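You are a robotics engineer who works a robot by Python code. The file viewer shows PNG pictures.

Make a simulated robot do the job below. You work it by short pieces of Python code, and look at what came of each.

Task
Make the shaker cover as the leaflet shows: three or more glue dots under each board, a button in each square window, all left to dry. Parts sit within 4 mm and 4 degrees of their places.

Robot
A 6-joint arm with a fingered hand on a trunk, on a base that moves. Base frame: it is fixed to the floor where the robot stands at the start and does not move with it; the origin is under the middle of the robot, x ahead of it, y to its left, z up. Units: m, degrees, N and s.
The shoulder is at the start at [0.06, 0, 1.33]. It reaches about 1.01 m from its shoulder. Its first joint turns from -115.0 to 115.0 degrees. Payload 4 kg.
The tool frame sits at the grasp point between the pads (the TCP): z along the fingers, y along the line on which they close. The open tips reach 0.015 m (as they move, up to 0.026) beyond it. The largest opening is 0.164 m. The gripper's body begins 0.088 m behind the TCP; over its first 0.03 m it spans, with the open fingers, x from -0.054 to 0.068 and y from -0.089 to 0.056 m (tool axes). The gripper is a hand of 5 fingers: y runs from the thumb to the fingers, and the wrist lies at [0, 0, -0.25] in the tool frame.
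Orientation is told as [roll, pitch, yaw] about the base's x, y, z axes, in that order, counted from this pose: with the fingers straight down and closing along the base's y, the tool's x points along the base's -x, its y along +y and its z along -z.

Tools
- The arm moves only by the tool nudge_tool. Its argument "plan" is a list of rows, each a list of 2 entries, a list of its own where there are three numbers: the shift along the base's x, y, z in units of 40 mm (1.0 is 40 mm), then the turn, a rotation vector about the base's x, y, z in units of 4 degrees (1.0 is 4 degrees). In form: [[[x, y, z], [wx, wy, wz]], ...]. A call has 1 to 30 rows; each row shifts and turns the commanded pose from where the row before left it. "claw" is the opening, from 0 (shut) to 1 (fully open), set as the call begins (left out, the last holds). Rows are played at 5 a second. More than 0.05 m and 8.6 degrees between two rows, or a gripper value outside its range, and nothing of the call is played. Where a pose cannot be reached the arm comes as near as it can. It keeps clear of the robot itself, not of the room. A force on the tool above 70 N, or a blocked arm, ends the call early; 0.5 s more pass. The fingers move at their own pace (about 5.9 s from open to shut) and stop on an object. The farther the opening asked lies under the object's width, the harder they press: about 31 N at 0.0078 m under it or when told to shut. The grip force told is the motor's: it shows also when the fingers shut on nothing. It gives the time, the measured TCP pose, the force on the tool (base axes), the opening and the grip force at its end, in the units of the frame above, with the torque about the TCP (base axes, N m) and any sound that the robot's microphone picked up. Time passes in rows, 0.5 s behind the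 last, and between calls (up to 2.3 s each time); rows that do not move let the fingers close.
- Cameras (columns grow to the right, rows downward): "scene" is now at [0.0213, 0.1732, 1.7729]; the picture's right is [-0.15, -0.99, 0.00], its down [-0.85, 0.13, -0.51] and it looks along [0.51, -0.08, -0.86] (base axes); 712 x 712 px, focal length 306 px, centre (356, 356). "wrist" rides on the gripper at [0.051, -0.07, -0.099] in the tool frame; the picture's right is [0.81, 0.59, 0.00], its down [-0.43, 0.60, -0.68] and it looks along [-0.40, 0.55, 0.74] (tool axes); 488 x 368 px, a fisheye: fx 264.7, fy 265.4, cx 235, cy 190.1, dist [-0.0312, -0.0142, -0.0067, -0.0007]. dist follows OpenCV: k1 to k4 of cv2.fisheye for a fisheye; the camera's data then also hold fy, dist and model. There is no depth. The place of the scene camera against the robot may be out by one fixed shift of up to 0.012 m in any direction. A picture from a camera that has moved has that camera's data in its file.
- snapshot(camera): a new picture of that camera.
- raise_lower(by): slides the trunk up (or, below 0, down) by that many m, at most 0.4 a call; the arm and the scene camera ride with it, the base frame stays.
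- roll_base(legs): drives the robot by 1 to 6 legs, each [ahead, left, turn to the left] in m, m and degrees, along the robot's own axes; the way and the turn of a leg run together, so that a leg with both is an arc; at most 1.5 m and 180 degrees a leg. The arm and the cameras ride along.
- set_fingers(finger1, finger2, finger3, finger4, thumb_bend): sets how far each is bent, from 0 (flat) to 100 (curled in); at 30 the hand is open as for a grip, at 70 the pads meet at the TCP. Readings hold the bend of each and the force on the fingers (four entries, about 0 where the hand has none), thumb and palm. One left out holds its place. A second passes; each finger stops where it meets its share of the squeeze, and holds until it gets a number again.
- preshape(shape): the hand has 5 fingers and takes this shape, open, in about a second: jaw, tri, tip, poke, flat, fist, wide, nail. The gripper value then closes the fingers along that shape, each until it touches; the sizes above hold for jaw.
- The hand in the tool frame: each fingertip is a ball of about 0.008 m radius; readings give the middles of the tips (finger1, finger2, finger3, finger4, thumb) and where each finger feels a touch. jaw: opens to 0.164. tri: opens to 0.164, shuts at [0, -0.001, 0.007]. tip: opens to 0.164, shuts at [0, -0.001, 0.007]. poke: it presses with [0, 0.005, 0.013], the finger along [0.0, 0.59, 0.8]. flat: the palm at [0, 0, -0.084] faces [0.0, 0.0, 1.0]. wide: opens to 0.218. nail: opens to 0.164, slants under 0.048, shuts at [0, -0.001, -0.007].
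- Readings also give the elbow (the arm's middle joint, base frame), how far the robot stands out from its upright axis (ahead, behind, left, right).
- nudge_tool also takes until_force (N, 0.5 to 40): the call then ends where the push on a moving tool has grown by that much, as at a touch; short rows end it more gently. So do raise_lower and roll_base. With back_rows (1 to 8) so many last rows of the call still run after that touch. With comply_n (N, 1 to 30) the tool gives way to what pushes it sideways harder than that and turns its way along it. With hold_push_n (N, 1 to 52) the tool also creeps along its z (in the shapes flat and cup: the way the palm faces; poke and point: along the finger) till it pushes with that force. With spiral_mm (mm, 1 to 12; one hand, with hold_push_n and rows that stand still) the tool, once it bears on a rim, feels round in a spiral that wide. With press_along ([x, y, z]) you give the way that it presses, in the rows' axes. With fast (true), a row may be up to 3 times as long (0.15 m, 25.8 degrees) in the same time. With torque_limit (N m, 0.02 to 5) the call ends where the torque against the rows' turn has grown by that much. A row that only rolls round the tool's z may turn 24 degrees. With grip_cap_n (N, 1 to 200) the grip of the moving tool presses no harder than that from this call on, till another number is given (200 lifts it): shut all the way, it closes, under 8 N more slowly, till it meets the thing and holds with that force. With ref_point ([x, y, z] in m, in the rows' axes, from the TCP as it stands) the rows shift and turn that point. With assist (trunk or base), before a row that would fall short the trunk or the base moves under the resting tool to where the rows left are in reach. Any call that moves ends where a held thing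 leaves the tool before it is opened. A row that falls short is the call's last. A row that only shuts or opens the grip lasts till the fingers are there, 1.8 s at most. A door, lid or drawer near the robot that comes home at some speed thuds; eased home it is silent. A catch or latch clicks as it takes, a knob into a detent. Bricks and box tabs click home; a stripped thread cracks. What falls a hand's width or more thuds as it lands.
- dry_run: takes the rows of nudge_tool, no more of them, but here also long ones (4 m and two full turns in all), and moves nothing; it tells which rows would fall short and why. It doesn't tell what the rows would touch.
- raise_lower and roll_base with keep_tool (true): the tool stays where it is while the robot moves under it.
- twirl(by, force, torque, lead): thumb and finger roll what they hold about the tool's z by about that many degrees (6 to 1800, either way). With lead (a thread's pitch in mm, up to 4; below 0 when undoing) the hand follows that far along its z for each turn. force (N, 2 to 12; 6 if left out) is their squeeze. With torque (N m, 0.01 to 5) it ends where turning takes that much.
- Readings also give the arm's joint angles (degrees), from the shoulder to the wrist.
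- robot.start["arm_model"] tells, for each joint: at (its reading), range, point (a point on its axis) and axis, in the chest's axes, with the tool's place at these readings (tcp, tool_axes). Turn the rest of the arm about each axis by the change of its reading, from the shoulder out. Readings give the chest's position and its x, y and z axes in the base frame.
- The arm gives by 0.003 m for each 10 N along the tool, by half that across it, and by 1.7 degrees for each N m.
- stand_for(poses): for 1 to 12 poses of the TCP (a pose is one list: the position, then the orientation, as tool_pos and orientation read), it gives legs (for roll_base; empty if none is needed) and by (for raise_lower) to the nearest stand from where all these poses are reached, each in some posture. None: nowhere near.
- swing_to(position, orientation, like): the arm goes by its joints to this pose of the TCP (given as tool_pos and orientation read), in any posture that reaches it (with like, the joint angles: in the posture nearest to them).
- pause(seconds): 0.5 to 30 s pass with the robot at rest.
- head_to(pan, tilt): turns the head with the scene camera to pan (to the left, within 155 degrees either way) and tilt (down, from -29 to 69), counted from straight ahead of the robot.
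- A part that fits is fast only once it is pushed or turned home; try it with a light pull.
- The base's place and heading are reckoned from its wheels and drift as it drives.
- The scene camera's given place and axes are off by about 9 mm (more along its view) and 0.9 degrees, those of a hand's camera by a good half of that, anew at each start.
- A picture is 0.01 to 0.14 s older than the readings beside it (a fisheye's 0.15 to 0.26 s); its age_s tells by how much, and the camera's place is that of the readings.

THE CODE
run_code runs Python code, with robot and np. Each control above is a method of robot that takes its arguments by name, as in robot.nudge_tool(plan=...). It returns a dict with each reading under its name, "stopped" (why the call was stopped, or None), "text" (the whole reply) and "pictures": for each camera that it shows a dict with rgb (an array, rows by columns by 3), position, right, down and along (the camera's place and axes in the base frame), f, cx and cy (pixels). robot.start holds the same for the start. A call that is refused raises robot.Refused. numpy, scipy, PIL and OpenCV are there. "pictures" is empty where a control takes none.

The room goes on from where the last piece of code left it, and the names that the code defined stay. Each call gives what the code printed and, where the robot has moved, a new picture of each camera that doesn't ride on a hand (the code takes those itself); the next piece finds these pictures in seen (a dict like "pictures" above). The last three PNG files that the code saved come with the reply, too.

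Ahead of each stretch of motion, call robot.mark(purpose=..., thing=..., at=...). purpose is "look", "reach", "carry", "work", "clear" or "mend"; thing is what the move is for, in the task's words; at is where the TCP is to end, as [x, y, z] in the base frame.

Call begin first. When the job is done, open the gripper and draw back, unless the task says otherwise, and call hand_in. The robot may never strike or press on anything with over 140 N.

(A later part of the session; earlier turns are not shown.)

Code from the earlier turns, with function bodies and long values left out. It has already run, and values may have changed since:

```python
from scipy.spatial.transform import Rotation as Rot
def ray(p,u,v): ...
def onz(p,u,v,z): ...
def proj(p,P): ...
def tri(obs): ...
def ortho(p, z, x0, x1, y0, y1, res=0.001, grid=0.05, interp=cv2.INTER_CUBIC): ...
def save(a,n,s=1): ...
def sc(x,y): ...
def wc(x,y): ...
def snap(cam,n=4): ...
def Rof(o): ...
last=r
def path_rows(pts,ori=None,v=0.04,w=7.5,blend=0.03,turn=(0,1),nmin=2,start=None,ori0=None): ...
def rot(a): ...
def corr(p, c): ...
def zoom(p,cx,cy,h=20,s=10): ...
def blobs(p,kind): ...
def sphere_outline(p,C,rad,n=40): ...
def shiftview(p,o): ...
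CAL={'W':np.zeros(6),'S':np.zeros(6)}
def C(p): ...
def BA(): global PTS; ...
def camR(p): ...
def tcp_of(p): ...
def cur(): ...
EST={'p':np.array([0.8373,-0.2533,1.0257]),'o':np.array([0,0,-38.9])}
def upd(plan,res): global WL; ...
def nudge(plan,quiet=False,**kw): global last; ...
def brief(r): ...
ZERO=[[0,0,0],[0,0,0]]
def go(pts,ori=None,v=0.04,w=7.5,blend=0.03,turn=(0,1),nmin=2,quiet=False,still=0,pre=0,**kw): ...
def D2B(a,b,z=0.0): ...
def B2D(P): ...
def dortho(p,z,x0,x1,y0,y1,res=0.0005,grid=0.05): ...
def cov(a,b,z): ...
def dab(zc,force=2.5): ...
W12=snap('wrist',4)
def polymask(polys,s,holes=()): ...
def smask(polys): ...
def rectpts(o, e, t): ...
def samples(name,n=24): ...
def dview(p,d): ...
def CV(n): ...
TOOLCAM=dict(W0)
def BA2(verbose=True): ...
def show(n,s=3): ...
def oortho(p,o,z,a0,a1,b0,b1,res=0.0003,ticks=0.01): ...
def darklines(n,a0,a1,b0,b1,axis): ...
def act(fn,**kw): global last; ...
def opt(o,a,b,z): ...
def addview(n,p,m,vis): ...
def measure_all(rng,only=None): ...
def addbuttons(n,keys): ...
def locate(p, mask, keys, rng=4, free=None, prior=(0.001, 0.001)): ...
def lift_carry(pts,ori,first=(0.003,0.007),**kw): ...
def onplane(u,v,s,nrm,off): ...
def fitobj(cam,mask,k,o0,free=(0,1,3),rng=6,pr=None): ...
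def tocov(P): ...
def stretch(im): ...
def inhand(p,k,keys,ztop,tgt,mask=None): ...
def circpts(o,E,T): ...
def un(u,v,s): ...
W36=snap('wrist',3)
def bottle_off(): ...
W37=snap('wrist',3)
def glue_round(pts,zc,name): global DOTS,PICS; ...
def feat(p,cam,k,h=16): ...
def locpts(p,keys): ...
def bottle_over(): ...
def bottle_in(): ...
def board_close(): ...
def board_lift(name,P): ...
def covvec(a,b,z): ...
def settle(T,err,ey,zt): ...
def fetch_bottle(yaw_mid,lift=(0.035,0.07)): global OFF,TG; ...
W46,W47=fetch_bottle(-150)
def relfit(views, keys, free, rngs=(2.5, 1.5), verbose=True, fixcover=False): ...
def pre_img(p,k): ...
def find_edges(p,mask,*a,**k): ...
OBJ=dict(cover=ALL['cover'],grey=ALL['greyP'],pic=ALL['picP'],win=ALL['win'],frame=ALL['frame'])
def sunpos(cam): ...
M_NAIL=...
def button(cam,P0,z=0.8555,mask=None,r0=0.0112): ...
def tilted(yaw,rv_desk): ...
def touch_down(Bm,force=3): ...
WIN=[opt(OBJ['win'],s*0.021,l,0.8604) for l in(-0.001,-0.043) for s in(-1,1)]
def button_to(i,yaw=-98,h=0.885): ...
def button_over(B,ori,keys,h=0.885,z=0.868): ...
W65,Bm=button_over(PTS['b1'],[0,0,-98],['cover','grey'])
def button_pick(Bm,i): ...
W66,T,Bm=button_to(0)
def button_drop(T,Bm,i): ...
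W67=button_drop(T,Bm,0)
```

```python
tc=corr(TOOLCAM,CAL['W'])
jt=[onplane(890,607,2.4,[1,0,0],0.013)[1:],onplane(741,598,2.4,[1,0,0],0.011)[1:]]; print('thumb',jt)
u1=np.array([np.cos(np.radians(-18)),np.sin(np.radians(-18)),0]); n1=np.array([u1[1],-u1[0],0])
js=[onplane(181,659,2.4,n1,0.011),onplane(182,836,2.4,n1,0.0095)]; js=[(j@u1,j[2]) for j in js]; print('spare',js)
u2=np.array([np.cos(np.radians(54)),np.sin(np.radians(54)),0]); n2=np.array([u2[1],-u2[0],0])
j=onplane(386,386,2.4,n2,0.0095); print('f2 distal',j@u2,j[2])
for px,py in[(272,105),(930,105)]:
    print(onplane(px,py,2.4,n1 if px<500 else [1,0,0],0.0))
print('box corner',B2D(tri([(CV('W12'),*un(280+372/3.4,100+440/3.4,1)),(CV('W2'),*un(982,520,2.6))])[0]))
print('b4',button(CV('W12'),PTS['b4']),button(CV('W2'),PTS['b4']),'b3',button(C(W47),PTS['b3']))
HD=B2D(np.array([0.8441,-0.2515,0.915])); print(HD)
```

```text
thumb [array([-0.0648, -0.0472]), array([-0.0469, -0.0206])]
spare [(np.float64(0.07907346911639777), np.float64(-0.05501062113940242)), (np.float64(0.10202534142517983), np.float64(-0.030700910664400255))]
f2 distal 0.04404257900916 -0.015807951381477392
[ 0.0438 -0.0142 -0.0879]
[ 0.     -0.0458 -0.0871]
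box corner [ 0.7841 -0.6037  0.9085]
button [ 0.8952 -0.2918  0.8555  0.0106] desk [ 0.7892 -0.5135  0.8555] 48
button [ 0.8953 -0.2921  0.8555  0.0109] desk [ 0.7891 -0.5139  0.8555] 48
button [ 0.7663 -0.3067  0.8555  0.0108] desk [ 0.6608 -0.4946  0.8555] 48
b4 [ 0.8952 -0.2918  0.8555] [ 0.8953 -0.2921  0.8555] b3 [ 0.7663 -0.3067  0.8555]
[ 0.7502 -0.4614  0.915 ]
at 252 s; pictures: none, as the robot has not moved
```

```python
ANG=dict(f1=-18,f2=54,f3=126,f4=198,th=270)
def chain(name,js,rs,n=6):
    u=np.array([np.cos(np.radians(ANG[name])),np.sin(np.radians(ANG[name]))]); out=[]
    for i in range(len(js)-1):
        for t in np.linspace(0,1,n):
            r,z=np.array(js[i])*(1-t)+np.array(js[i+1])*t; out.append([*(u*r),z,rs[i]*(1-t)+rs[i+1]*t])
    return np.array(out)
def hand(dr=0.0,spare=(0.119,-0.011)):
    H={}
    for k in('f2','f3'): H[k]=chain(k,[(0.046,-0.088),(0.063+dr*.6,-0.040),(0.044+dr,-0.016),(0.024+dr,-0.008)],[.012,.011,.0095,.008])
    H['th']=chain('th',[(0.046,-0.088),(0.065+dr*.6,-0.047),(0.047+dr,-0.0206),(0.024+dr,-0.008)],[.013,.013,.011,.008])
    for k in('f1','f4'): H[k]=chain(k,[(0.046,-0.088),(0.079,-0.055),(0.102-(0.119-spare[0])*.6,-0.0307),spare],[.012,.011,.0095,.008])
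    H['palm']=np.array([[0.044*np.cos(t),0.044*np.sin(t),z,0.012] for t in np.linspace(0,2*np.pi,30,endpoint=False) for z in(-0.096,-0.11,-0.125)]+[[0,0,z,0.042] for z in(-0.16,-0.19,-0.22)])
    H['cam']=np.array([[0.055,-0.076,-0.108,0.018],[0.045,-0.062,-0.13,0.012],[0.033,-0.045,-0.15,0.012]])
    return H
def sd_box(P,lo,hi):
    q=np.abs(P-(np.array(lo)+hi)/2)-(np.array(hi)-lo)/2
    return np.linalg.norm(np.maximum(q,0),axis=1)+np.minimum(q.max(1),0)
def sd_cyl(P,c,r,top):
    q=np.stack([np.linalg.norm(P[:,:2]-c,axis=1)-r,P[:,2]-top],1)
    return np.linalg.norm(np.maximum(q,0),axis=1)+np.minimum(q.max(1),0)
def sd_frame(P):
    o=OBJ['frame'];c,s=np.cos(o[3]),np.sin(o[3]);d=P[:,:2]-o[:2]
    return sd_box(np.c_[d[:,0]*c+d[:,1]*s,-d[:,0]*s+d[:,1]*c,P[:,2]],[-0.0725,-0.0975,0.8],[0.0725,0.0975,0.862])
OBST=dict(holder=lambda P:sd_cyl(P,HD[:2],0.0265,0.915),bottle=lambda P:sd_cyl(P,HD[:2],0.0195,0.98),frame=sd_frame,tray=lambda P:sd_box(P,[0.42,-1.1,0.8],[0.787,-0.601,0.909]),
 cloth=lambda P:np.minimum(sd_box(P,[0.80,-0.8,0.8],[1.0,-0.603,0.92]),sd_cyl(P,[0.865,-0.60],0.022,0.865)),pegs=lambda P:np.min([sd_cyl(P,B2D(PTS['p%d'%i])[:2],0.0075,0.8595) for i in range(4)],0))
def clear(Tb,ori,H):
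    Rt=Rof(ori); best=(9,'','')
    for k,S in H.items():
        P=B2D(Tb+S[:,:3]@Rt.T)
        for n,f in OBST.items():
            d=(f(P)-S[:,3]).min()
            if d<best[0]: best=(round(float(d),4),k,n)
    return best
H0=hand();H1=hand(-0.008,(0.109,-0.004))
B3=D2B(0.6608,-0.4946,0.8555);B4=D2B(0.7892,-0.5137,0.8555)
for nm,B in(('b3',B3),('b4',B4)):
    res=[]
    for yaw in range(-280,64,3):
        bb=None
        for off in [(0,0)]+[(0.004*np.cos(t),0.004*np.sin(t)) for t in np.linspace(0,2*np.pi,8,endpoint=False)]:
            Tb=np.r_[B[:2],0.8522]+D2B(*off,0)
            c=min(clear(Tb,[0,0,yaw],H0),clear(Tb+[0,0,0.002],[0,0,yaw],H1))
            if off==(0,0): c0=c
            if bb is None or c>bb[0]: bb=(c,np.round(off,4).tolist())
        res.append((bb,yaw,c0))
    res.sort(reverse=True); print(nm); [print('  ',r_) for r_ in res[:10]]
```

```text
b3
   (((0.0016, 'th', 'frame'), [0.0028, -0.0028]), -118, (0.0005, 'th', 'frame'))
   (((0.0014, 'th', 'frame'), [0.004, 0.0]), -115, (-0.0004, 'th', 'frame'))
   (((0.0012, 'f2', 'frame'), [0.0028, -0.0028]), 26, (-0.0009, 'f2', 'frame'))
   (((0.0009, 'f2', 'frame'), [0.004, 0.0]), 29, (-0.0019, 'f2', 'frame'))
   (((0.0007, 'th', 'frame'), [0.004, 0.0]), -112, (-0.0011, 'th', 'frame'))
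   (((0.0002, 'th', 'frame'), [0.004, 0.0]), -109, (-0.0016, 'th', 'frame'))
   (((-0.0001, 'f4', 'frame'), [-0.0, -0.004]), -121, (-0.004, 'f4', 'frame'))
   (((-0.0001, 'f1', 'frame'), [-0.0, -0.004]), 23, (-0.004, 'f1', 'frame'))
   (((-0.001, 'th', 'frame'), [0.0028, -0.0028]), -106, (-0.002, 'th', 'frame'))
   (((-0.0011, 'f2', 'frame'), [0.0028, -0.0028]), 32, (-0.0026, 'f2', 'frame'))
b4
   (((-0.0058, 'palm', 'bottle'), [0.0028, -0.0028]), -163, (-0.0098, 'palm', 'bottle'))
   (((-0.0061, 'palm', 'bottle'), [0.0028, -0.0028]), -166, (-0.0099, 'palm', 'bottle'))
   (((-0.0062, 'palm', 'bottle'), [0.0028, -0.0028]), -160, (-0.0102, 'palm', 'bottle'))
   (((-0.0062, 'palm', 'bottle'), [0.0028, -0.0028]), -172, (-0.0102, 'palm', 'bottle'))
   (((-0.0063, 'palm', 'bottle'), [0.0028, -0.0028]), -157, (-0.0103, 'palm', 'bottle'))
   (((-0.0063, 'palm', 'bottle'), [0.0028, -0.0028]), -169, (-0.0103, 'palm', 'bottle'))
   (((-0.0069, 'palm', 'bottle'), [-0.0, -0.004]), -175, (-0.0098, 'palm', 'bottle'))
   (((-0.0074, 'f1', 'tray'), [-0.0, -0.004]), 41, (-0.0099, 'f2', 'holder'))
   (((-0.0078, 'palm', 'bottle'), [0.004, 0.0]), -154, (-0.0112, 'th', 'holder'))
   (((-0.0078, 'f4', 'holder'), [-0.0, -0.004]), -178, (-0.0101, 'f4', 'holder'))
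at 252 s; pictures: none, as the robot has not moved
```

```python
def tipsD(Tb,ori,r): 
    Rt=Rof(ori); return {k:B2D(Tb+Rt@[r*np.cos(np.radians(ANG[k])),r*np.sin(np.radians(ANG[k])),0]) for k in('f2','f3','th')}
HW=hand(0.007)
print('S: wide opening, thumb in line')
for yaw in range(-175,-145,3):
    ori=tilted(yaw,[1.2,0.9]); Tb=np.r_[B4[:2],0.8525]+Rof([0,0,yaw])@[0,0.0115,0]
    print(yaw,clear(Tb,ori,HW),clear(Tb+[0,0,.002],ori,H1),{k:np.round(v[:2],3).tolist() for k,v in tipsD(Tb,ori,0.031).items()})
print('Q: drag, then pick')
res=[]
for yaw in range(-190,-130,4):
  for a in np.arange(0.792,0.816,0.004):
    for b in np.arange(-0.534,-0.505,0.004):
        Tb=D2B(a,b,0.8522); tp=tipsD(Tb,[0,0,yaw],0.024)
        if max(v[0] for v in tp.values())>0.8235 or min(v[1] for v in tp.values())<-0.549: continue
        c=min(clear(Tb,[0,0,yaw],H0),clear(Tb+[0,0,0.002],[0,0,yaw],H1))
        sh=Rof([0,0,yaw])@[0,0.020,0]+[0,0,0.003]
        c2=min(clear(np.r_[B4[:2],0.8522]+sh,[0,0,yaw],H0),clear(Tb+sh,[0,0,yaw],H0))
        res.append((min(c[0],c2[0]),yaw,round(a,3),round(b,3),c,c2))
res.sort(reverse=True); [print(r_) for r_ in res[:8]]
print(robot.stand_for(poses=[[*D2B(0.81,-0.525,0.853),0,0,-163],[*D2B(0.79,-0.52,1.0),0,0,-163]])['text'])
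```

```text
S: wide opening, thumb in line
-175 (0.0006, 'palm', 'bottle') (0.0006, 'palm', 'bottle') {'f2': [0.801, -0.553], 'f3': [0.765, -0.547], 'th': [0.793, -0.495]}
-172 (0.0013, 'palm', 'bottle') (0.0013, 'palm', 'bottle') {'f2': [0.803, -0.552], 'f3': [0.767, -0.548], 'th': [0.792, -0.494]}
-169 (0.0017, 'palm', 'bottle') (0.0017, 'palm', 'bottle') {'f2': [0.805, -0.551], 'f3': [0.768, -0.549], 'th': [0.791, -0.494]}
-166 (0.0013, 'th', 'holder') (0.0013, 'th', 'holder') {'f2': [0.807, -0.551], 'f3': [0.77, -0.55], 'th': [0.79, -0.494]}
-163 (-0.0016, 'th', 'holder') (-0.0012, 'th', 'holder') {'f2': [0.809, -0.55], 'f3': [0.772, -0.551], 'th': [0.789, -0.494]}
-160 (-0.0046, 'th', 'holder') (-0.0037, 'th', 'holder') {'f2': [0.811, -0.549], 'f3': [0.774, -0.552], 'th': [0.788, -0.494]}
-157 (-0.0076, 'th', 'holder') (-0.0062, 'th', 'holder') {'f2': [0.812, -0.547], 'f3': [0.776, -0.552], 'th': [0.786, -0.494]}
-154 (-0.0106, 'th', 'holder') (-0.0086, 'th', 'holder') {'f2': [0.814, -0.546], 'f3': [0.778, -0.553], 'th': [0.785, -0.495]}
-151 (-0.0136, 'th', 'holder') (-0.0109, 'th', 'holder') {'f2': [0.816, -0.545], 'f3': [0.78, -0.554], 'th': [0.784, -0.495]}
-148 (-0.0166, 'th', 'holder') (-0.0132, 'th', 'holder') {'f2': [0.817, -0.543], 'f3': [0.782, -0.554], 'th': [0.784, -0.495]}
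Q: drag, then pick
(-0.0001, -166, np.float64(0.8), np.float64(-0.518), (-0.0001, 'palm', 'bottle'), (0.0009, 'th', 'holder'))
(-0.0015, -166, np.float64(0.804), np.float64(-0.518), (-0.0015, 'f4', 'holder'), (0.0009, 'th', 'holder'))
(-0.0022, -162, np.float64(0.808), np.float64(-0.514), (-0.0017, 'f4', 'holder'), (-0.0022, 'th', 'holder'))
(-0.0022, -162, np.float64(0.808), np.float64(-0.518), (0.0021, 'f4', 'holder'), (-0.0022, 'th', 'holder'))
(-0.0022, -162, np.float64(0.804), np.float64(-0.514), (-0.0003, 'palm', 'bottle'), (-0.0022, 'th', 'holder'))
(-0.0022, -162, np.float64(0.804), np.float64(-0.518), (0.0026, 'palm', 'bottle'), (-0.0022, 'th', 'holder'))
(-0.0022, -162, np.float64(0.8), np.float64(-0.518), (0.0001, 'palm', 'bottle'), (-0.0022, 'th', 'holder'))
(-0.0022, -162, np.float64(0.796), np.float64(-0.518), (-0.0021, 'palm', 'bottle'), (-0.0022, 'th', 'holder'))
legs: [[0.0, -0.3, 0.0]]
by: 0.0
at 252 s; pictures: scene
```

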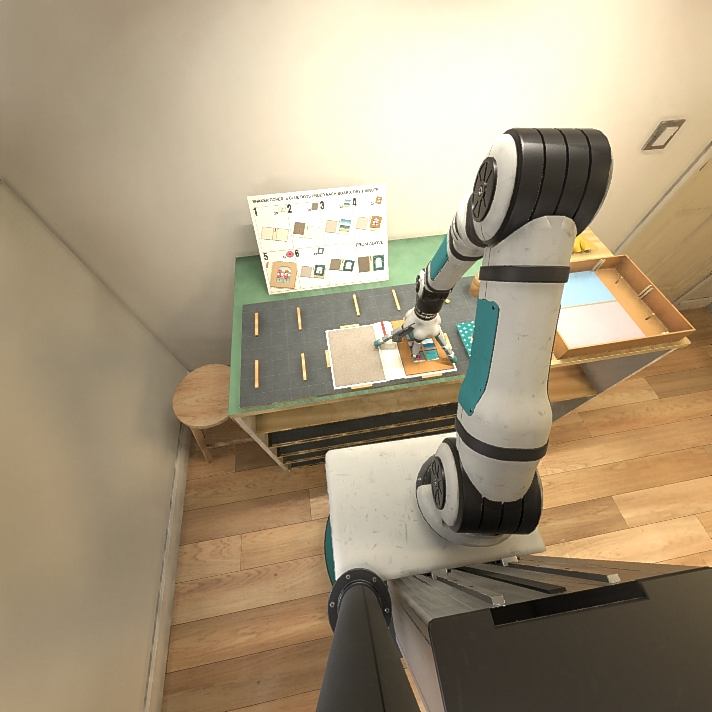

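```python
F1=np.array([0.1132,-0.0366,-0.0108])
def poke_pose(Bxy,yaw,tilt,ztop=0.8555):
    u=Rof([0,0,yaw])@[F1[0],F1[1],0]; u/=np.linalg.norm(u)
    R=Rot.from_rotvec(np.cross([0,0,1],u)*tilt,degrees=True)*Rot.from_euler('z',yaw,degrees=True)
    ori=R.as_euler('xyz',degrees=True)
    return np.r_[Bxy[:2],ztop+0.008]-Rof(ori)@F1,ori
for yaw in range(-195,-160,4):
    print(yaw,[clear(*poke_pose(D2B(a,b),yaw,8),H0) for a,b in[(0.789,-0.514),(0.75,-0.516),(0.71,-0.512),(0.675,-0.50)]])
res=[]
for yaw in range(-230,-90,4):
  for a in np.arange(0.66,0.715,0.005):
    for b in np.arange(-0.53,-0.485,0.005):
        Tb=D2B(a,b,0.8522); tp=tipsD(Tb,[0,0,yaw],0.024)
        if min(v[1] for v in tp.values())<-0.547: continue
        res.append((min(clear(Tb,[0,0,yaw],H0),clear(Tb+[0,0,0.002],[0,0,yaw],H1)),yaw,round(float(a),3),round(float(b),3)))
res.sort(reverse=True); [print(r_) for r_ in res[:8]]
```

```text
-195 [(-0.0145, 'cam', 'bottle'), (-0.0193, 'cam', 'bottle'), (0.0062, 'f2', 'frame'), (0.0062, 'f2', 'frame')]
-191 [(-0.0189, 'cam', 'bottle'), (-0.0156, 'cam', 'bottle'), (0.0062, 'f2', 'frame'), (0.0062, 'f2', 'frame')]
-187 [(-0.0232, 'cam', 'bottle'), (-0.0118, 'cam', 'bottle'), (0.0062, 'f2', 'frame'), (0.0062, 'f2', 'frame')]
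-183 [(-0.0276, 'cam', 'bottle'), (-0.008, 'cam', 'bottle'), (0.0062, 'f2', 'frame'), (0.0062, 'f2', 'frame')]
-179 [(-0.0317, 'cam', 'bottle'), (-0.0042, 'cam', 'bottle'), (0.0063, 'th', 'frame'), (0.0062, 'f2', 'frame')]
-175 [(-0.0322, 'cam', 'bottle'), (-0.0004, 'cam', 'bottle'), (0.0057, 'f2', 'tray'), (0.0063, 'th', 'frame')]
-171 [(-0.0322, 'cam', 'bottle'), (-0.0041, 'f2', 'tray'), (-0.0001, 'f2', 'tray'), (0.0063, 'th', 'frame')]
-167 [(-0.0288, 'cam', 'bottle'), (-0.0095, 'f2', 'tray'), (-0.0055, 'f2', 'tray'), (0.0063, 'th', 'frame')]
-163 [(-0.0245, 'cam', 'bottle'), (-0.0137, 'f2', 'tray'), (-0.0105, 'f2', 'tray'), (0.0014, 'f3', 'tray')]
((0.0102, 'palm', 'bottle'), -114, 0.68, -0.51)
((0.0101, 'palm', 'bottle'), -110, 0.68, -0.51)
((0.0098, 'th', 'frame'), -118, 0.675, -0.505)
((0.0097, 'th', 'frame'), -118, 0.675, -0.51)
((0.0088, 'f1', 'holder'), -114, 0.68, -0.515)
((0.0081, 'f1', 'holder'), -118, 0.675, -0.515)
((0.008, 'th', 'frame'), -114, 0.675, -0.505)
((0.0079, 'th', 'frame'), -114, 0.675, -0.51)
at 252 s; pictures: none, as the robot has not moved
```

```python
def poke_pose(Bxy,yaw,tilt,roll=0,f=1,ztop=0.8555):
    F=F1*[1 if f==1 else -1,1,1]
    u=Rof([0,0,yaw])@[F[0],F[1],0]; u/=np.linalg.norm(u)
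    R=Rot.from_rotvec(np.cross([0,0,1],u)*tilt,degrees=True)*Rot.from_rotvec(u*roll,degrees=True)*Rot.from_euler('z',yaw,degrees=True)
    ori=R.as_euler('xyz',degrees=True)
    return np.r_[Bxy[:2],ztop+0.008]-Rof(ori)@F,ori
SH=np.array([0.1505,-0.0847,1.19])
def lowest(Tb,ori,f):
    Rt=Rof(ori); return min(((Tb+S[:,:3]@Rt.T)[:,2]-S[:,3]).min() for k,S in H0.items() if k!='f%d'%f)-0.8524
res=[]
for f in(1,4):
  for yaw in range(-290,66,6):
    for tilt in(8,14,20,28,36):
      for roll in(-20,-10,0,10,20):
        Tb,ori=poke_pose(B4,yaw,tilt,roll,f)
        reach=np.linalg.norm(Tb+Rof(ori)@[0,0,-0.25]-SH)
        if reach>0.75 or lowest(Tb,ori,f)<0.008: continue
        c=clear(Tb,ori,H0)
        if c[0]<0.004: continue
        c=min([c]+[clear(*poke_pose(D2B(a,b),yaw,tilt,roll,f),H0) for a,b in[(0.77,-0.518),(0.75,-0.52),(0.72,-0.518),(0.68,-0.51)]])
        if c[0]>0.005: res.append((f,yaw,tilt,roll,c,round(float(reach),3)))
from itertools import groupby
for k,g in groupby(res,key=lambda r_:r_[:2]):
    g=sorted(g,key=lambda r_:-min(r_[4][0],0.012)+1e-5*(r_[2]+abs(r_[3]))); print(g[0],g[1][2:] if len(g)>1 else '')
```

```text
(4, -272, 36, -10, (0.0082, 'palm', 'bottle'), 0.739) 
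(4, -266, 36, -10, (0.0093, 'f3', 'tray'), 0.734) 
(4, -260, 36, -10, (0.0069, 'f3', 'tray'), 0.73) 
(4, -254, 36, -10, (0.0056, 'th', 'cloth'), 0.726) 
(4, 28, 14, 10, (0.0066, 'palm', 'bottle'), 0.744)
at 252 s; pictures: none, as the robot has not moved
```

```python
from scipy.optimize import minimize
PATH=[(0.7892,-0.5137),(0.765,-0.519),(0.74,-0.521),(0.71,-0.517),(0.678,-0.51)]
def score(x,f,ret=False):
    yaw,tilt,roll=x
    Tb,ori=poke_pose(B4,yaw,tilt,roll,f)
    reach=np.linalg.norm(Tb+Rof(ori)@[0,0,-0.25]-SH)
    cs=[clear(*poke_pose(D2B(a,b),yaw,tilt,roll,f),H0) for a,b in PATH]
    if ret: return np.round(x,1),cs,round(float(reach),3),round(float(lowest(Tb,ori,f)),3)
    return -min(min(c[0] for c in cs),0.76-reach,lowest(Tb,ori,f))
from scipy.optimize import differential_evolution
for f,bd in[(4,[(5,55),(6,22),(-15,25)]),(4,[(5,60),(22,60),(-25,35)]),(1,[(-200,-120),(20,60),(-35,35)]),(4,[(-120,-30),(6,50),(-35,35)]),(1,[(-300,-200),(6,60),(-35,35)]),(1,[(-130,-60),(30,65),(-35,35)])]:
    s=differential_evolution(score,bd,args=(f,),popsize=8,maxiter=14,seed=1,polish=False)
    print(f,-s.fun,score(s.x,f,True))
```

```text
4 0.0092 (array([26.4, 12.8, 12.8]), [(0.0092, 'f3', 'holder'), (0.0116, 'th', 'tray'), (0.0096, 'th', 'tray'), (0.0107, 'th', 'frame'), (0.0107, 'th', 'frame')], 0.743, 0.02)
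4 0.0034 (array([59.5, 27.1, -6.1]), [(0.0034, 'palm', 'bottle'), (0.0043, 'th', 'tray'), (0.0034, 'th', 'tray'), (0.0053, 'th', 'tray'), (0.0091, 'th', 'tray')], 0.756, 0.049)
1 0.0051 (array([-135.2,   26.8,  -33. ]), [(0.0051, 'palm', 'bottle'), (0.0057, 'f2', 'tray'), (0.0053, 'th', 'tray'), (0.0057, 'f2', 'tray'), (0.0073, 'f2', 'tray')], 0.649, 0.033)
4 -0.013 (array([-31.5,  21.7,  15. ]), [(-0.0071, 'palm', 'bottle'), (-0.013, 'palm', 'bottle'), (-0.0118, 'f3', 'bottle'), (0.0134, 'f3', 'bottle'), (0.0268, 'th', 'frame')], 0.722, 0.036)
1 -0.0011 (array([-201.8,   11.7,   23.5]), [(-0.0011, 'th', 'bottle'), (0.0022, 'cam', 'bottle'), (0.0021, 'f2', 'frame'), (0.0017, 'f2', 'frame'), (0.0017, 'f2', 'frame')], 0.735, 0.011)
1 0.0134 (array([-82.6,  42.5, -11.5]), [(0.0134, 'palm', 'bottle'), (0.0138, 'f2', 'cloth'), (0.0146, 'th', 'tray'), (0.0146, 'th', 'tray'), (0.0156, 'th', 'tray')], 0.695, 0.071)
at 252 s; pictures: none, as the robot has not moved
```

```python
import inspect
ps=snap('scene',3); save(ps['rgb'],'s.png',1.5)
pw=snap('wrist',3); save(pw['rgb'],'w.png',2)
print(EST)
```

```text
{'p': array([ 0.5949, -0.0445,  0.864 ]), 'o': array([ -0.0067,   0.0301, -97.9468])}
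at 252 s; pictures: s.png, w.png
```

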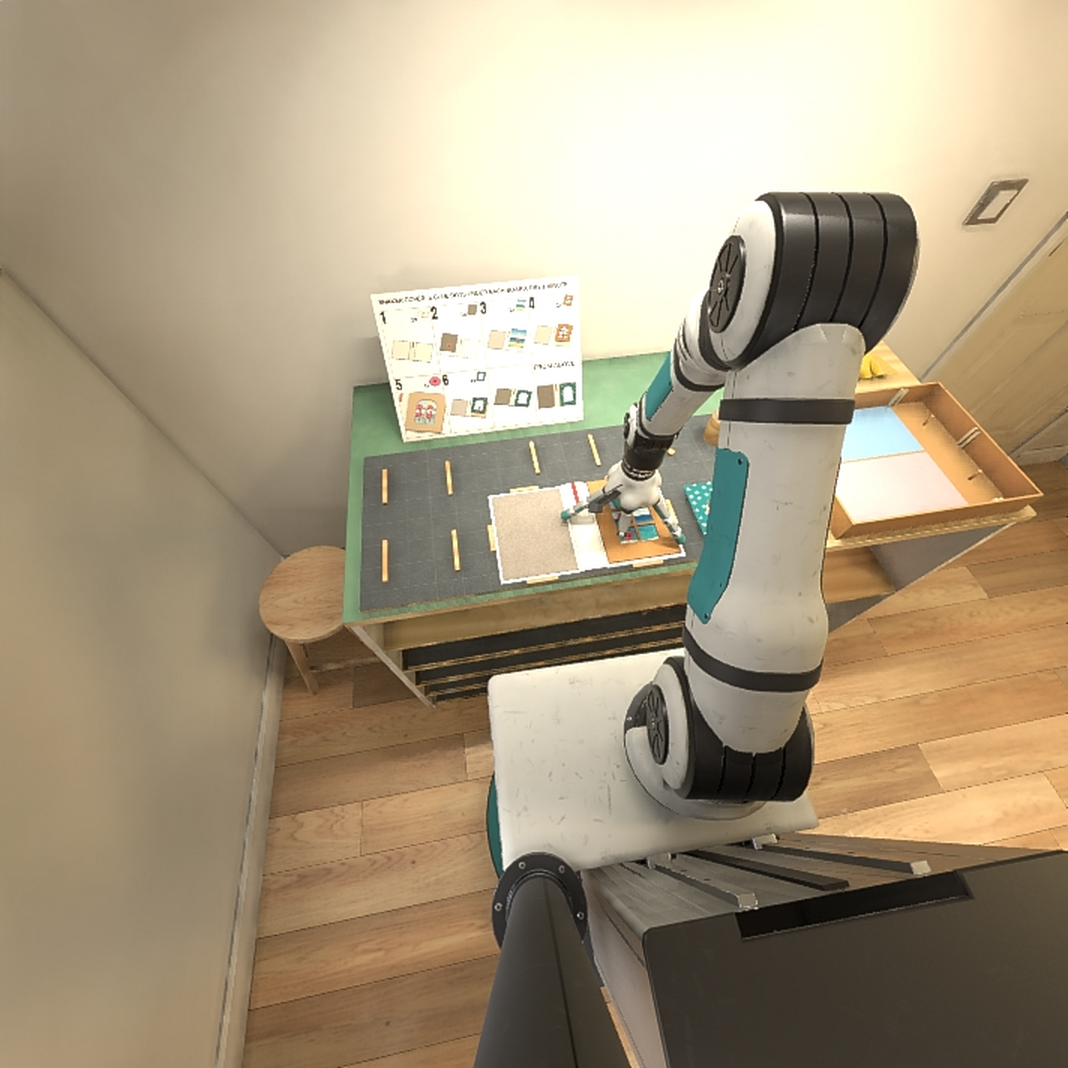

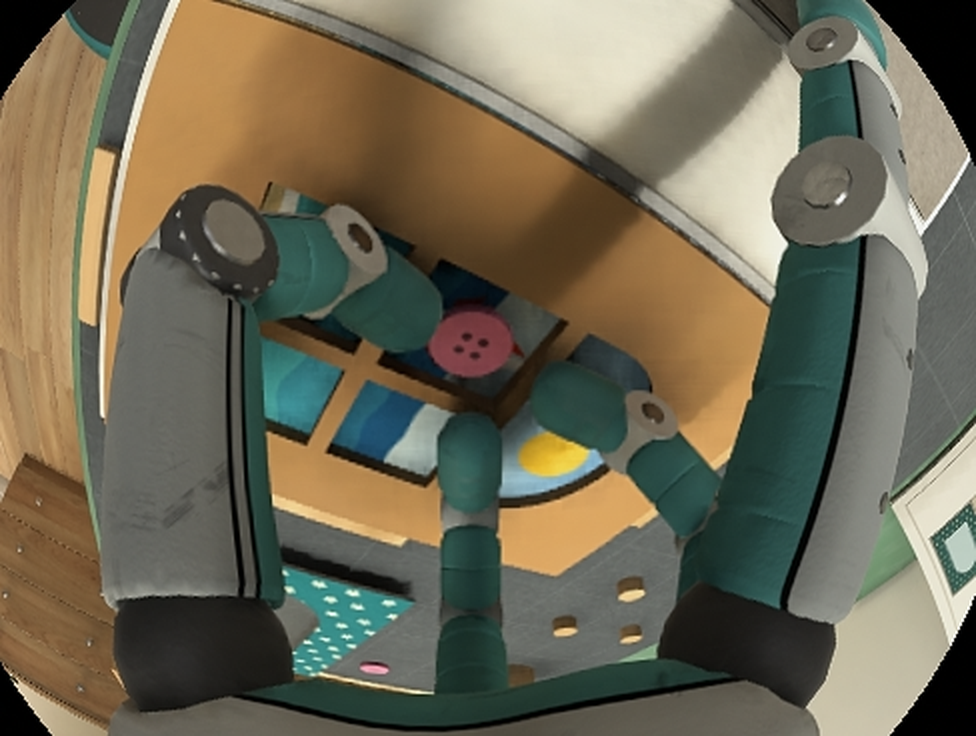

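```python
print(OBST.keys())
for k in H0: print(k,np.round(H0[k][[0,-1]],3),np.round(H1[k][[0,-1]],3))
def rows_poses(rows,p=None,o=None):
    p=np.array(EST['p'] if p is None else p,float); R=Rot.from_euler('xyz',EST['o'] if o is None else o,degrees=True); out=[]
    for s,w in rows:
        p=p+np.array(s)*0.04; R=Rot.from_rotvec(np.array(w)*4,degrees=True)*R
        out.append((p.copy(),R.as_euler('xyz',degrees=True)))
    return out
Bq=B3+D2B(0.003,-0.002,0)
e=EST['p']
rows=path_rows([[*(e[:2]*0.95+Bq[:2]*0.05),0.888],[Bq[0],Bq[1],0.888],[Bq[0],Bq[1],0.872]],[0,0,-116],0.035,7.5,0.015,(0.1,0.85),2,start=e,ori0=EST['o'])
for p,o in rows_poses(rows): print(np.round(B2D(p),3),np.round(o,1),clear(p,o,H0))
for z in [0.868,0.86,0.853]: print(z,clear(np.r_[Bq[:2],z],[0,0,-116],H0),clear(np.r_[Bq[:2],z],[0,0,-116],H1))
```

```text
dict_keys(['holder', 'bottle', 'frame', 'tray', 'cloth', 'pegs'])
f2 [[ 0.027  0.037 -0.088  0.012]
 [ 0.014  0.019 -0.008  0.008]] [[ 0.027  0.037 -0.088  0.012]
 [ 0.009  0.013 -0.008  0.008]]
f3 [[-0.027  0.037 -0.088  0.012]
 [-0.014  0.019 -0.008  0.008]] [[-0.027  0.037 -0.088  0.012]
 [-0.009  0.013 -0.008  0.008]]
th [[-0.    -0.046 -0.088  0.013]
 [-0.    -0.024 -0.008  0.008]] [[-0.    -0.046 -0.088  0.013]
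 [-0.    -0.016 -0.008  0.008]]
f1 [[ 0.044 -0.014 -0.088  0.012]
 [ 0.113 -0.037 -0.011  0.008]] [[ 0.044 -0.014 -0.088  0.012]
 [ 0.104 -0.034 -0.004  0.008]]
f4 [[-0.044 -0.014 -0.088  0.012]
 [-0.113 -0.037 -0.011  0.008]] [[-0.044 -0.014 -0.088  0.012]
 [-0.104 -0.034 -0.004  0.008]]
palm [[ 0.044  0.    -0.096  0.012]
 [ 0.     0.    -0.22   0.042]] [[ 0.044  0.    -0.096  0.012]
 [ 0.     0.    -0.22   0.042]]
cam [[ 0.055 -0.076 -0.108  0.018]
 [ 0.033 -0.045 -0.15   0.012]] [[ 0.055 -0.076 -0.108  0.018]
 [ 0.033 -0.045 -0.15   0.012]]
[ 0.565 -0.204  0.875] [ -0.    0.  -97.9] (0.0474, 'f4', 'frame')
[ 0.572 -0.225  0.888] [ -0.    0.  -98.4] (0.0393, 'f4', 'frame')
[ 0.583 -0.256  0.888] [  -0.     0.  -100.7] (0.029, 'f4', 'frame')
[ 0.594 -0.288  0.888] [  -0.     0.  -103.1] (0.029, 'f4', 'frame')
[ 0.604 -0.319  0.888] [  -0.     0.  -105.5] (0.026, 'f3', 'frame')
[ 0.615 -0.351  0.888] [  -0.     0.  -107.8] (0.0261, 'f3', 'frame')
[ 0.625 -0.382  0.888] [  -0.     0.  -110.2] (0.026, 'th', 'frame')
[ 0.636 -0.414  0.888] [  -0.     0.  -112.5] (0.026, 'th', 'frame')
[ 0.646 -0.445  0.888] [  -0.     0.  -114.9] (0.0098, 'f2', 'holder')
[ 0.657 -0.476  0.888] [   0.    0. -116.] (0.0049, 'f2', 'holder')
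[ 0.664 -0.496  0.883] [   0.    0. -116.] (0.0107, 'f2', 'holder')
[ 0.664 -0.497  0.872] [   0.    0. -116.] (0.0096, 'f2', 'holder')
0.868 (0.0096, 'f2', 'holder') (0.0106, 'f4', 'frame')
0.86 (0.0081, 'th', 'frame') (0.0078, 'f4', 'frame')
0.853 (0.0019, 'th', 'frame') (0.0054, 'th', 'frame')
at 252 s; pictures: none, as the robot has not moved
```

```python
e=EST['p'].copy()
pts=[[*(e[:2]*0.95+Bq[:2]*0.05),0.888],D2B(0.636,-0.478,0.888),[Bq[0],Bq[1],0.885],[Bq[0],Bq[1],0.870]]
rows=path_rows(pts,[0,0,-116],0.035,7.5,0.015,(0.1,0.85),2,start=e,ori0=EST['o'])
print(min(clear(p,o,H0) for p,o in rows_poses(rows)))
print(robot.dry_run(plan=rows)['text'])
robot.mark(purpose='reach',thing='button',at=[Bq[0],Bq[1],0.8525])
go(pts,[0,0,-116],v=0.035,blend=0.015,turn=(0.1,0.85),still=3)
p=snap('wrist',3); save(p['rgb'],'w.png',2)
T,o,cam=locate(p,M_NAIL,['frame'],rng=2.5)
Bm=button(cam,B3,mask=M_NAIL); print(B2D(Bm-T))
```

```text
(0.0096, 'f2', 'holder')
every row is in reach
fingertips at the last pose, as now bent (base frame): [[0.788, -0.189, 0.879], [0.794, -0.303, 0.875], [0.782, -0.328, 0.876], [0.687, -0.392, 0.879], [0.749, -0.296, 0.876]]
t 255.8 pos [0.7687, -0.3059, 0.8661] ori [-0.2, 0.0, -116.0] F [-0.1, 0.9, 0.6] T [0.02, -0.04, 0.0] open 0.0333 grip 0.0 ff [0.0, 0.1, 0.0, 0.0, 0.1, 0.0] bend [0.0, 67.0, 67.0, 0.0, 56.0] q [34.3, 57.6, 0.0, 71.9, 0.0, 50.5, 6.3] stopped None ['mean force: [0.1, -0.15, -0.03]']
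   pred [ 0.7697 -0.3079  0.87  ] cam [ 0.7689 -0.3058  0.8679] [  -0.08   -0.07 -116.07] est [ 0.7692 -0.3067  0.8682]
locate {'frame': 17} rms 0.23 [ 0.4 -0.5  0.6 -0.2  0.   0.1] tcp [ 0.7693 -0.3063  0.8685] [  -0.08   -0.08 -116.06]
button [ 0.7658 -0.3059  0.8555  0.0106] desk [ 0.6605 -0.4936  0.8555] 33
[-0.0033  0.0013 -0.013 ]
at 256 s; pictures: scene, w.png
```

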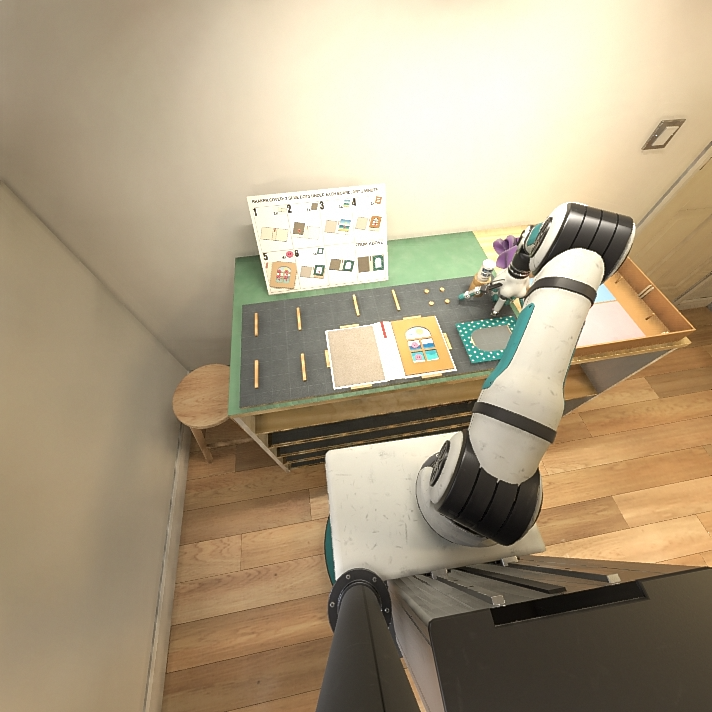

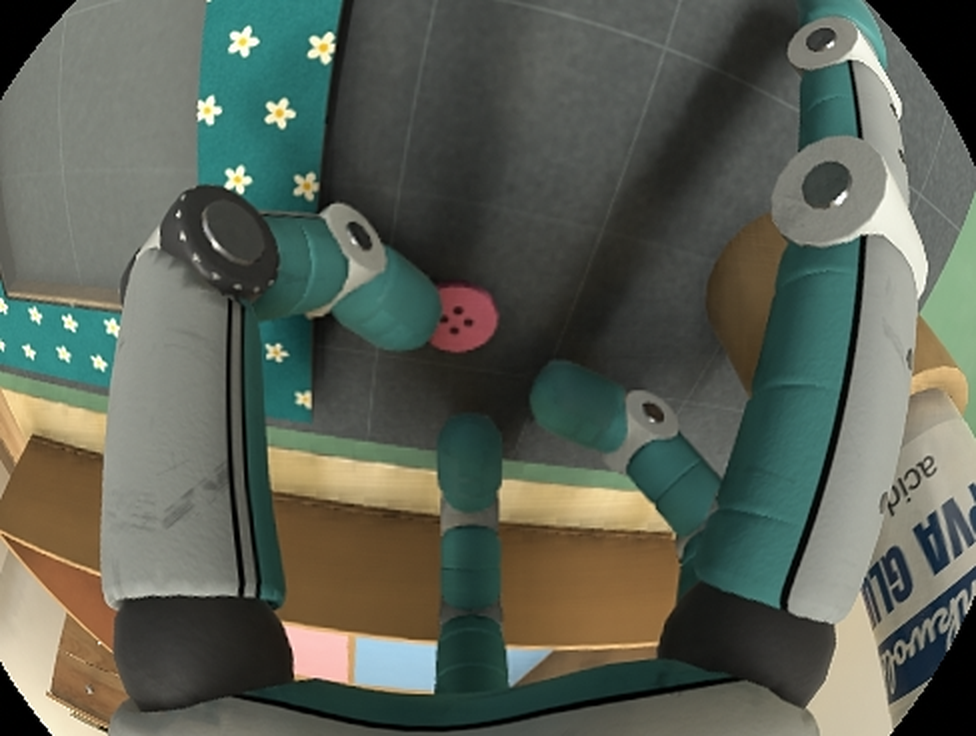

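```python
EST['p']=T
Bt=Bm+D2B(0.003,-0.002,0)
print(clear(np.r_[Bt[:2],0.853],[0,0,-116],H0))
button_pick(Bt,3)
p=snap('wrist',2); save(p['rgb'],'w.png',2)
```

```text
(0.0018, 'th', 'frame')
t 258.7 pos [0.7707, -0.3081, 0.8532] ori [-0.1, 0.0, -116.0] F [-1.2, 0.4, 2.3] T [0.0, 0.01, 0.01] open 0.0325 grip 0.1 ff [0.0, 0.4, 0.8, 0.1, 0.8, 0.1] bend [0.0, 68.0, 68.0, 0.0, 56.0] q [34.4, 59.5, 0.0, 70.7, 0.0, 49.8, 6.2] stopped stopped in row 12: the force on the tool changed by as much as was asked; the commanded pose now lies on the row's line, as far along as the tool got ['touch: [-, [0.0149, 0.019, -0.0003], [-0.0137, 0.019, 0.0002], -, [-0.0009, -0.0235, 0.0004]]', "stopped in row 12: the force on the tool changed by as much as was asked; the commanded pose now lies on the row's line, as far along as the tool got"]
   pred [ 0.7692 -0.3069  0.8472] cam [ 0.7717 -0.309   0.853 ] [  -0.12   -0.11 -115.97] est [ 0.7712 -0.3086  0.8531]
t 261.0 pos [0.7703, -0.3067, 0.855] ori [-0.5, -0.1, -116.0] F [-1.3, 0.9, 5.3] T [0.07, 0.17, -0.01] open 0.0153 grip 4.9 ff [2.3, 2.2, 3.4, 2.8, 4.4, 0.0] bend [12.0, 72.0, 71.0, 13.0, 61.0] q [34.4, 59.3, 0.0, 70.7, 0.0, 50.3, 6.2] stopped None ['mean force: [-0.27, 0.05, 4.16]', 'touch: [[0.1036, -0.0341, 0.003], [0.0045, 0.0086, -0.0024], [-0.0072, 0.0094, -0.0007], [-0.1049, -0.0336, 0.0037], [-0.0013, -0.0115, 0.0007]]']
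   pred [ 0.7712 -0.3086  0.8531] cam [ 0.7706 -0.3076  0.8544] [  -0.37   -0.06 -116.03] est [ 0.7709 -0.3081  0.8537]
t 261.9 pos [0.7701, -0.3078, 0.8542] ori [-0.4, -0.1, -116.1] F [0.7, -0.3, 2.5] T [-0.04, 0.06, -0.02] open 0.0955 grip 5.2 ff [0.0, 2.0, 3.2, 0.3, 5.0, 0.0] bend [10.0, 72.0, 71.0, 10.0, 61.0] q [34.4, 59.3, 0.0, 71.0, -0.1, 49.9, 6.3] stopped None ['mean force: [-0.42, 0.07, 3.49]', 'touch: [-, [0.0057, 0.0107, 0.0006], [-0.0078, 0.0088, -0.0016], [-0.107, -0.035, 0.0024], [-0.0025, -0.0107, 0.0004]]']
  tips [[0.1093, -0.0349, -0.0068], [0.0091, 0.0127, -0.0075], [-0.0101, 0.0143, -0.0075], [-0.1074, -0.0346, -0.0047], [-0.0003, -0.0154, -0.0072]]
t 262.9 pos [0.7703, -0.3079, 0.8747] ori [-0.1, 0.0, -115.9] F [0.9, 0.9, 0.8] T [-0.03, 0.01, 0.02] open 0.095 grip 4.2 ff [0.0, 1.9, 2.5, 0.0, 3.4, 0.0] bend [10.0, 72.0, 71.0, 10.0, 61.0] q [34.4, 57.1, 0.0, 71.8, 0.0, 51.2, 6.2] stopped None ['touch: [-, [0.005, 0.0098, 0.0008], [-0.0084, 0.0096, -0.0019], -, [-0.0012, -0.0105, 0.0002]]']
   pred [ 0.7708 -0.3084  0.874 ] cam [ 0.7702 -0.3086  0.8749] [  -0.09    0.03 -116.  ] est [ 0.7706 -0.3083  0.8743]
at 263 s; pictures: scene, w.png
```

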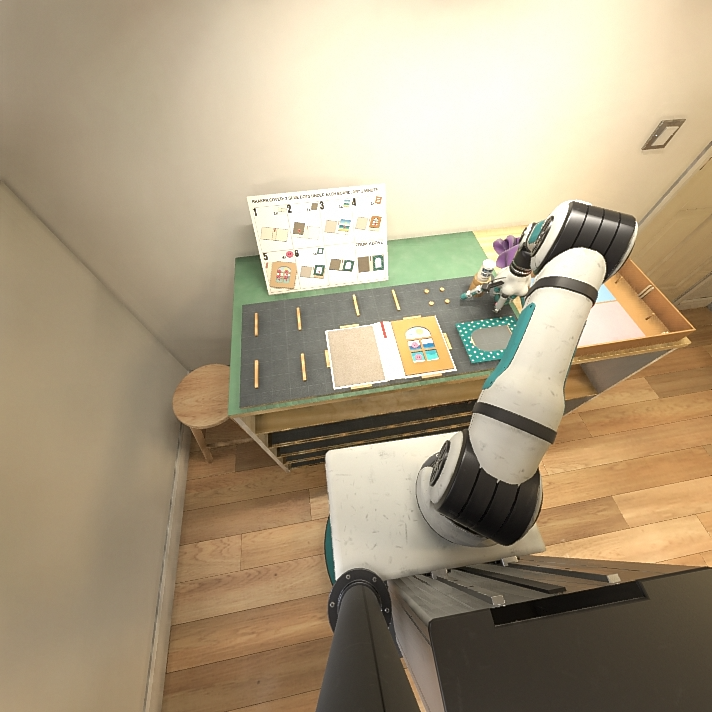

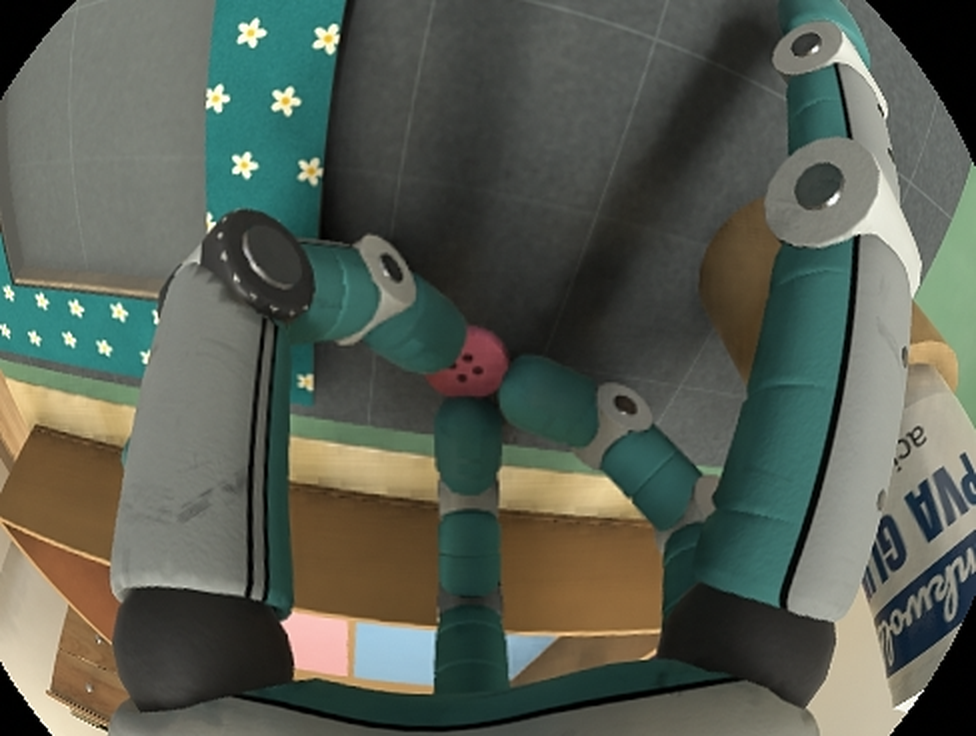

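```python
e=EST['p'].copy(); W_=WIN[3]
rows=path_rows([[*(e[:2]*0.9+W_[:2]*0.1),0.885],[W_[0],W_[1],0.885],[W_[0],W_[1],0.8665]],[0,0,-98],0.035,7.5,0.015,(0.1,0.85),2,start=e,ori0=EST['o'])
c=min(clear(p_,o_,H0) for p_,o_ in rows_poses(rows)); print(c); assert c[0]>0.008
p,T,Bm=button_to(3); save(p['rgb'],'w.png',2)
```

```text
(0.0049, 'f2', 'holder')
Traceback (most recent call last):
  File "code97", line 3, in <module>
    c=min(clear(p_,o_,H0) for p_,o_ in rows_poses(rows)); print(c); assert c[0]>0.008
                                                                           ^^^^^^^^^^
AssertionError
at 263 s; pictures: none, as the robot has not moved
```

```python
print(B2D(EST['p']),clear(EST['p'],EST['o'],H0))
for p_,o_ in rows_poses(rows): print(np.round(B2D(p_),3),np.round(o_,1),clear(p_,o_,H0))
```

```text
[ 0.6645 -0.4973  0.8743] (0.0098, 'f2', 'holder')
[ 0.658 -0.486  0.879] [  -0.1   -0.1 -116. ] (0.0049, 'f2', 'holder')
[ 0.646 -0.463  0.885] [  -0.1   -0.1 -115.3] (0.0074, 'f2', 'holder')
[ 0.629 -0.433  0.885] [  -0.1   -0.  -112.7] (0.023, 'th', 'frame')
[ 0.613 -0.404  0.885] [  -0.1   -0.  -110.1] (0.023, 'f3', 'frame')
[ 0.597 -0.374  0.885] [  -0.1   -0.  -107.4] (0.023, 'f3', 'frame')
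[ 0.58  -0.344  0.885] [  -0.1   -0.  -104.8] (0.023, 'f3', 'frame')
[ 0.564 -0.315  0.885] [  -0.    -0.  -102.2] (0.0235, 'f3', 'frame')
[ 0.548 -0.285  0.885] [ -0.   -0.  -99.6] (0.0271, 'f4', 'frame')
[ 0.531 -0.255  0.885] [  0.   0. -98.] (0.0325, 'f4', 'frame')
[ 0.522 -0.238  0.878] [  0.   0. -98.] (0.0362, 'f4', 'frame')
[ 0.522 -0.238  0.866] [  0.   0. -98.] (0.0306, 'f4', 'frame')
at 263 s; pictures: none, as the robot has not moved
```

```python
def button_to(i,yaw=-98,h=0.885,via=None):
    W_=WIN[i]
    robot.mark(purpose='carry',thing='button',at=[W_[0],W_[1],0.864])
    e=EST['p'].copy()
    pts=[[*(e[:2]*0.9+W_[:2]*0.1),max(h,e[2])] if via is None else via,[W_[0],W_[1],0.885],[W_[0],W_[1],0.8665]]
    c=min(clear(p_,o_,H0) for p_,o_ in rows_poses(path_rows(pts,[0,0,yaw],0.01,7.5,0.015,(0.1,0.85),2,start=e,ori0=EST['o']))); print(c); assert c[0]>0.006
    go(pts,[0,0,yaw],v=0.035,blend=0.015,turn=(0.1,0.85),still=3)
    p=snap('wrist',3)
    T,o,cam=locate(p,M_NAIL,['win','frame','grey'],rng=3)
    Bm=button(cam,T,z=T[2]+0.0025,mask=None)
    print('off window (mm)',1000*(tocov(Bm)-tocov(W_)),'tcp',1000*(tocov(T)-tocov(W_)),T[2],last['fingertips'])
    EST['p']=T
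    return p,T,Bm
p,T,Bm=button_to(3,via=D2B(0.642,-0.483,0.885)); save(p['rgb'],'w.png',2)
```

```text
(0.0097, 'f2', 'holder')
t 266.4 pos [0.5639, -0.0933, 0.8648] ori [0.2, 0.1, -98.1] F [-0.6, -1.0, -0.2] T [0.02, 0.02, 0.02] open 0.0947 grip 3.8 ff [0.1, 1.8, 2.5, 0.0, 3.5, 0.1] bend [9.0, 72.0, 71.0, 10.0, 61.0] q [16.0, 31.2, 0.0, 125.6, 0.2, 23.0, 6.7] stopped None ['mean force: [0.0, 0.0, -0.09]', 'touch: [-, [0.0049, 0.0102, 0.0007], [-0.0078, 0.0088, -0.0018], -, [-0.0014, -0.0101, -0.0007]]']
   pred [ 0.5656 -0.095   0.8665] cam [ 0.5662 -0.0953  0.8642] [  0.26  -0.01 -98.24] est [ 0.5653 -0.0946  0.8653]
locate {'win': 30, 'frame': 12, 'grey': 0} rms 0.39 [-0.2 -0.4 -0.1 -0.2  0.1  0.2] tcp [ 0.566  -0.0956  0.8641] [  0.26  -0.02 -98.24]
button [ 0.5649 -0.0964  0.8666  0.011 ] desk [ 0.5207 -0.2393  0.8666] 33
off window (mm) [-1.1016 -1.1413] tcp [ 0.1585 -0.6937] 0.8641063831349456 [[0.1078, -0.0351, -0.0054], [0.0091, 0.0127, -0.0075], [-0.0101, 0.0143, -0.0075], [-0.1074, -0.0346, -0.0047], [-0.0003, -0.0154, -0.0072]]
at 266 s; pictures: scene, w.png
```

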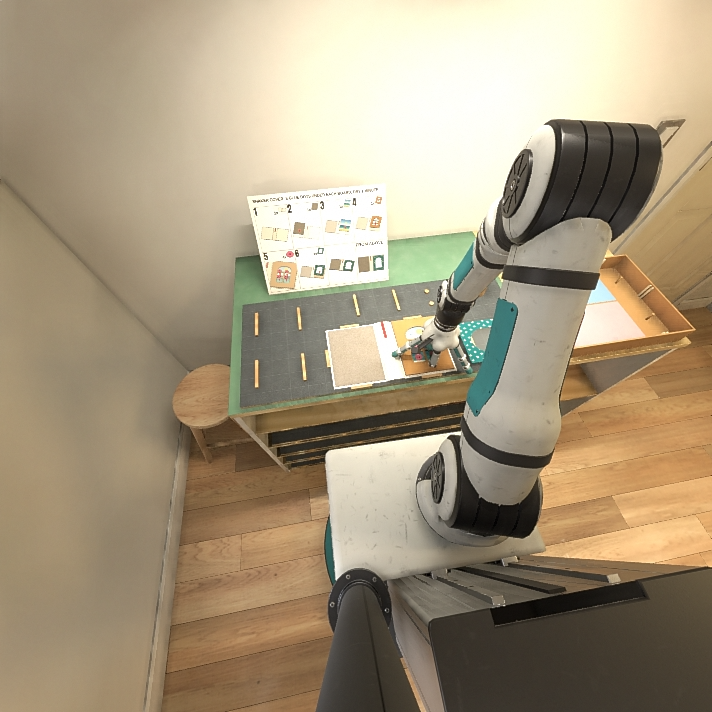

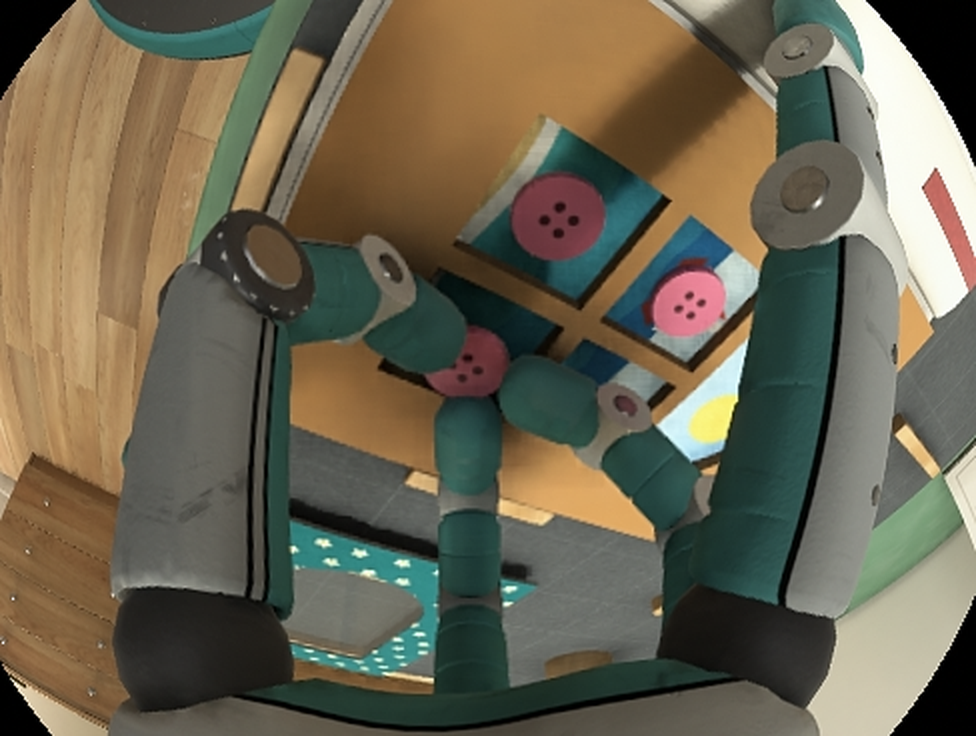

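```python
p=button_drop(T,Bm,3); save(p['rgb'],'w.png',2)
T,o,cam=locate(p,M_NAIL,['win','frame'],rng=3); EST['p']=T
for i in (0,2,3):
    b=button(cam,WIN[i],z=0.8588,mask=M_NAIL); print(i,1000*(tocov(b)-tocov(WIN[i])))
```

```text
t 268.8 pos [0.5651, -0.0933, 0.8648] ori [0.2, 0.1, -98.1] F [0.7, 0.0, -0.3] T [0.02, 0.04, 0.0] open 0.0313 grip 0.0 ff [0.0, 0.1, 0.1, 0.1, 0.0, 0.0] bend [9.0, 67.0, 67.0, 0.0, 56.0] q [15.8, 31.3, 0.0, 125.4, 0.2, 23.1, 6.8] stopped None ['mean force: [-0.15, 0.1, -0.17]']
   pred [ 0.5661 -0.0943  0.8642] cam [ 0.5653 -0.0944  0.8652] [  0.18   0.05 -98.08] est [ 0.5658 -0.0942  0.8644]
nail [[0.1081, -0.0352, -0.0071], [0.0139, 0.02, -0.0067], [-0.014, 0.02, -0.0067], [-0.113, -0.0374, -0.0107], [-0.0001, -0.0242, -0.0066]]
locate {'win': 33, 'frame': 10} rms 0.26 [ 0.5  0.4 -0.4  0.2 -0.  -0.1] tcp [ 0.5658 -0.094   0.8647] [  0.18   0.06 -98.09]
button [ 0.5964 -0.0443  0.8588  0.0106] desk [ 0.5646 -0.1971  0.8588] 48
0 [ 1.459  -1.6353]
button [ 0.5539 -0.0555  0.8588  0.0104] desk [ 0.5206 -0.197   0.8588] 48
2 [-0.5475 -0.8105]
button [ 0.5662 -0.0957  0.8588  0.0105] desk [ 0.5221 -0.239   0.8588] 38
3 [ 0.3383 -0.8099]
at 269 s; pictures: scene, w.png
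```

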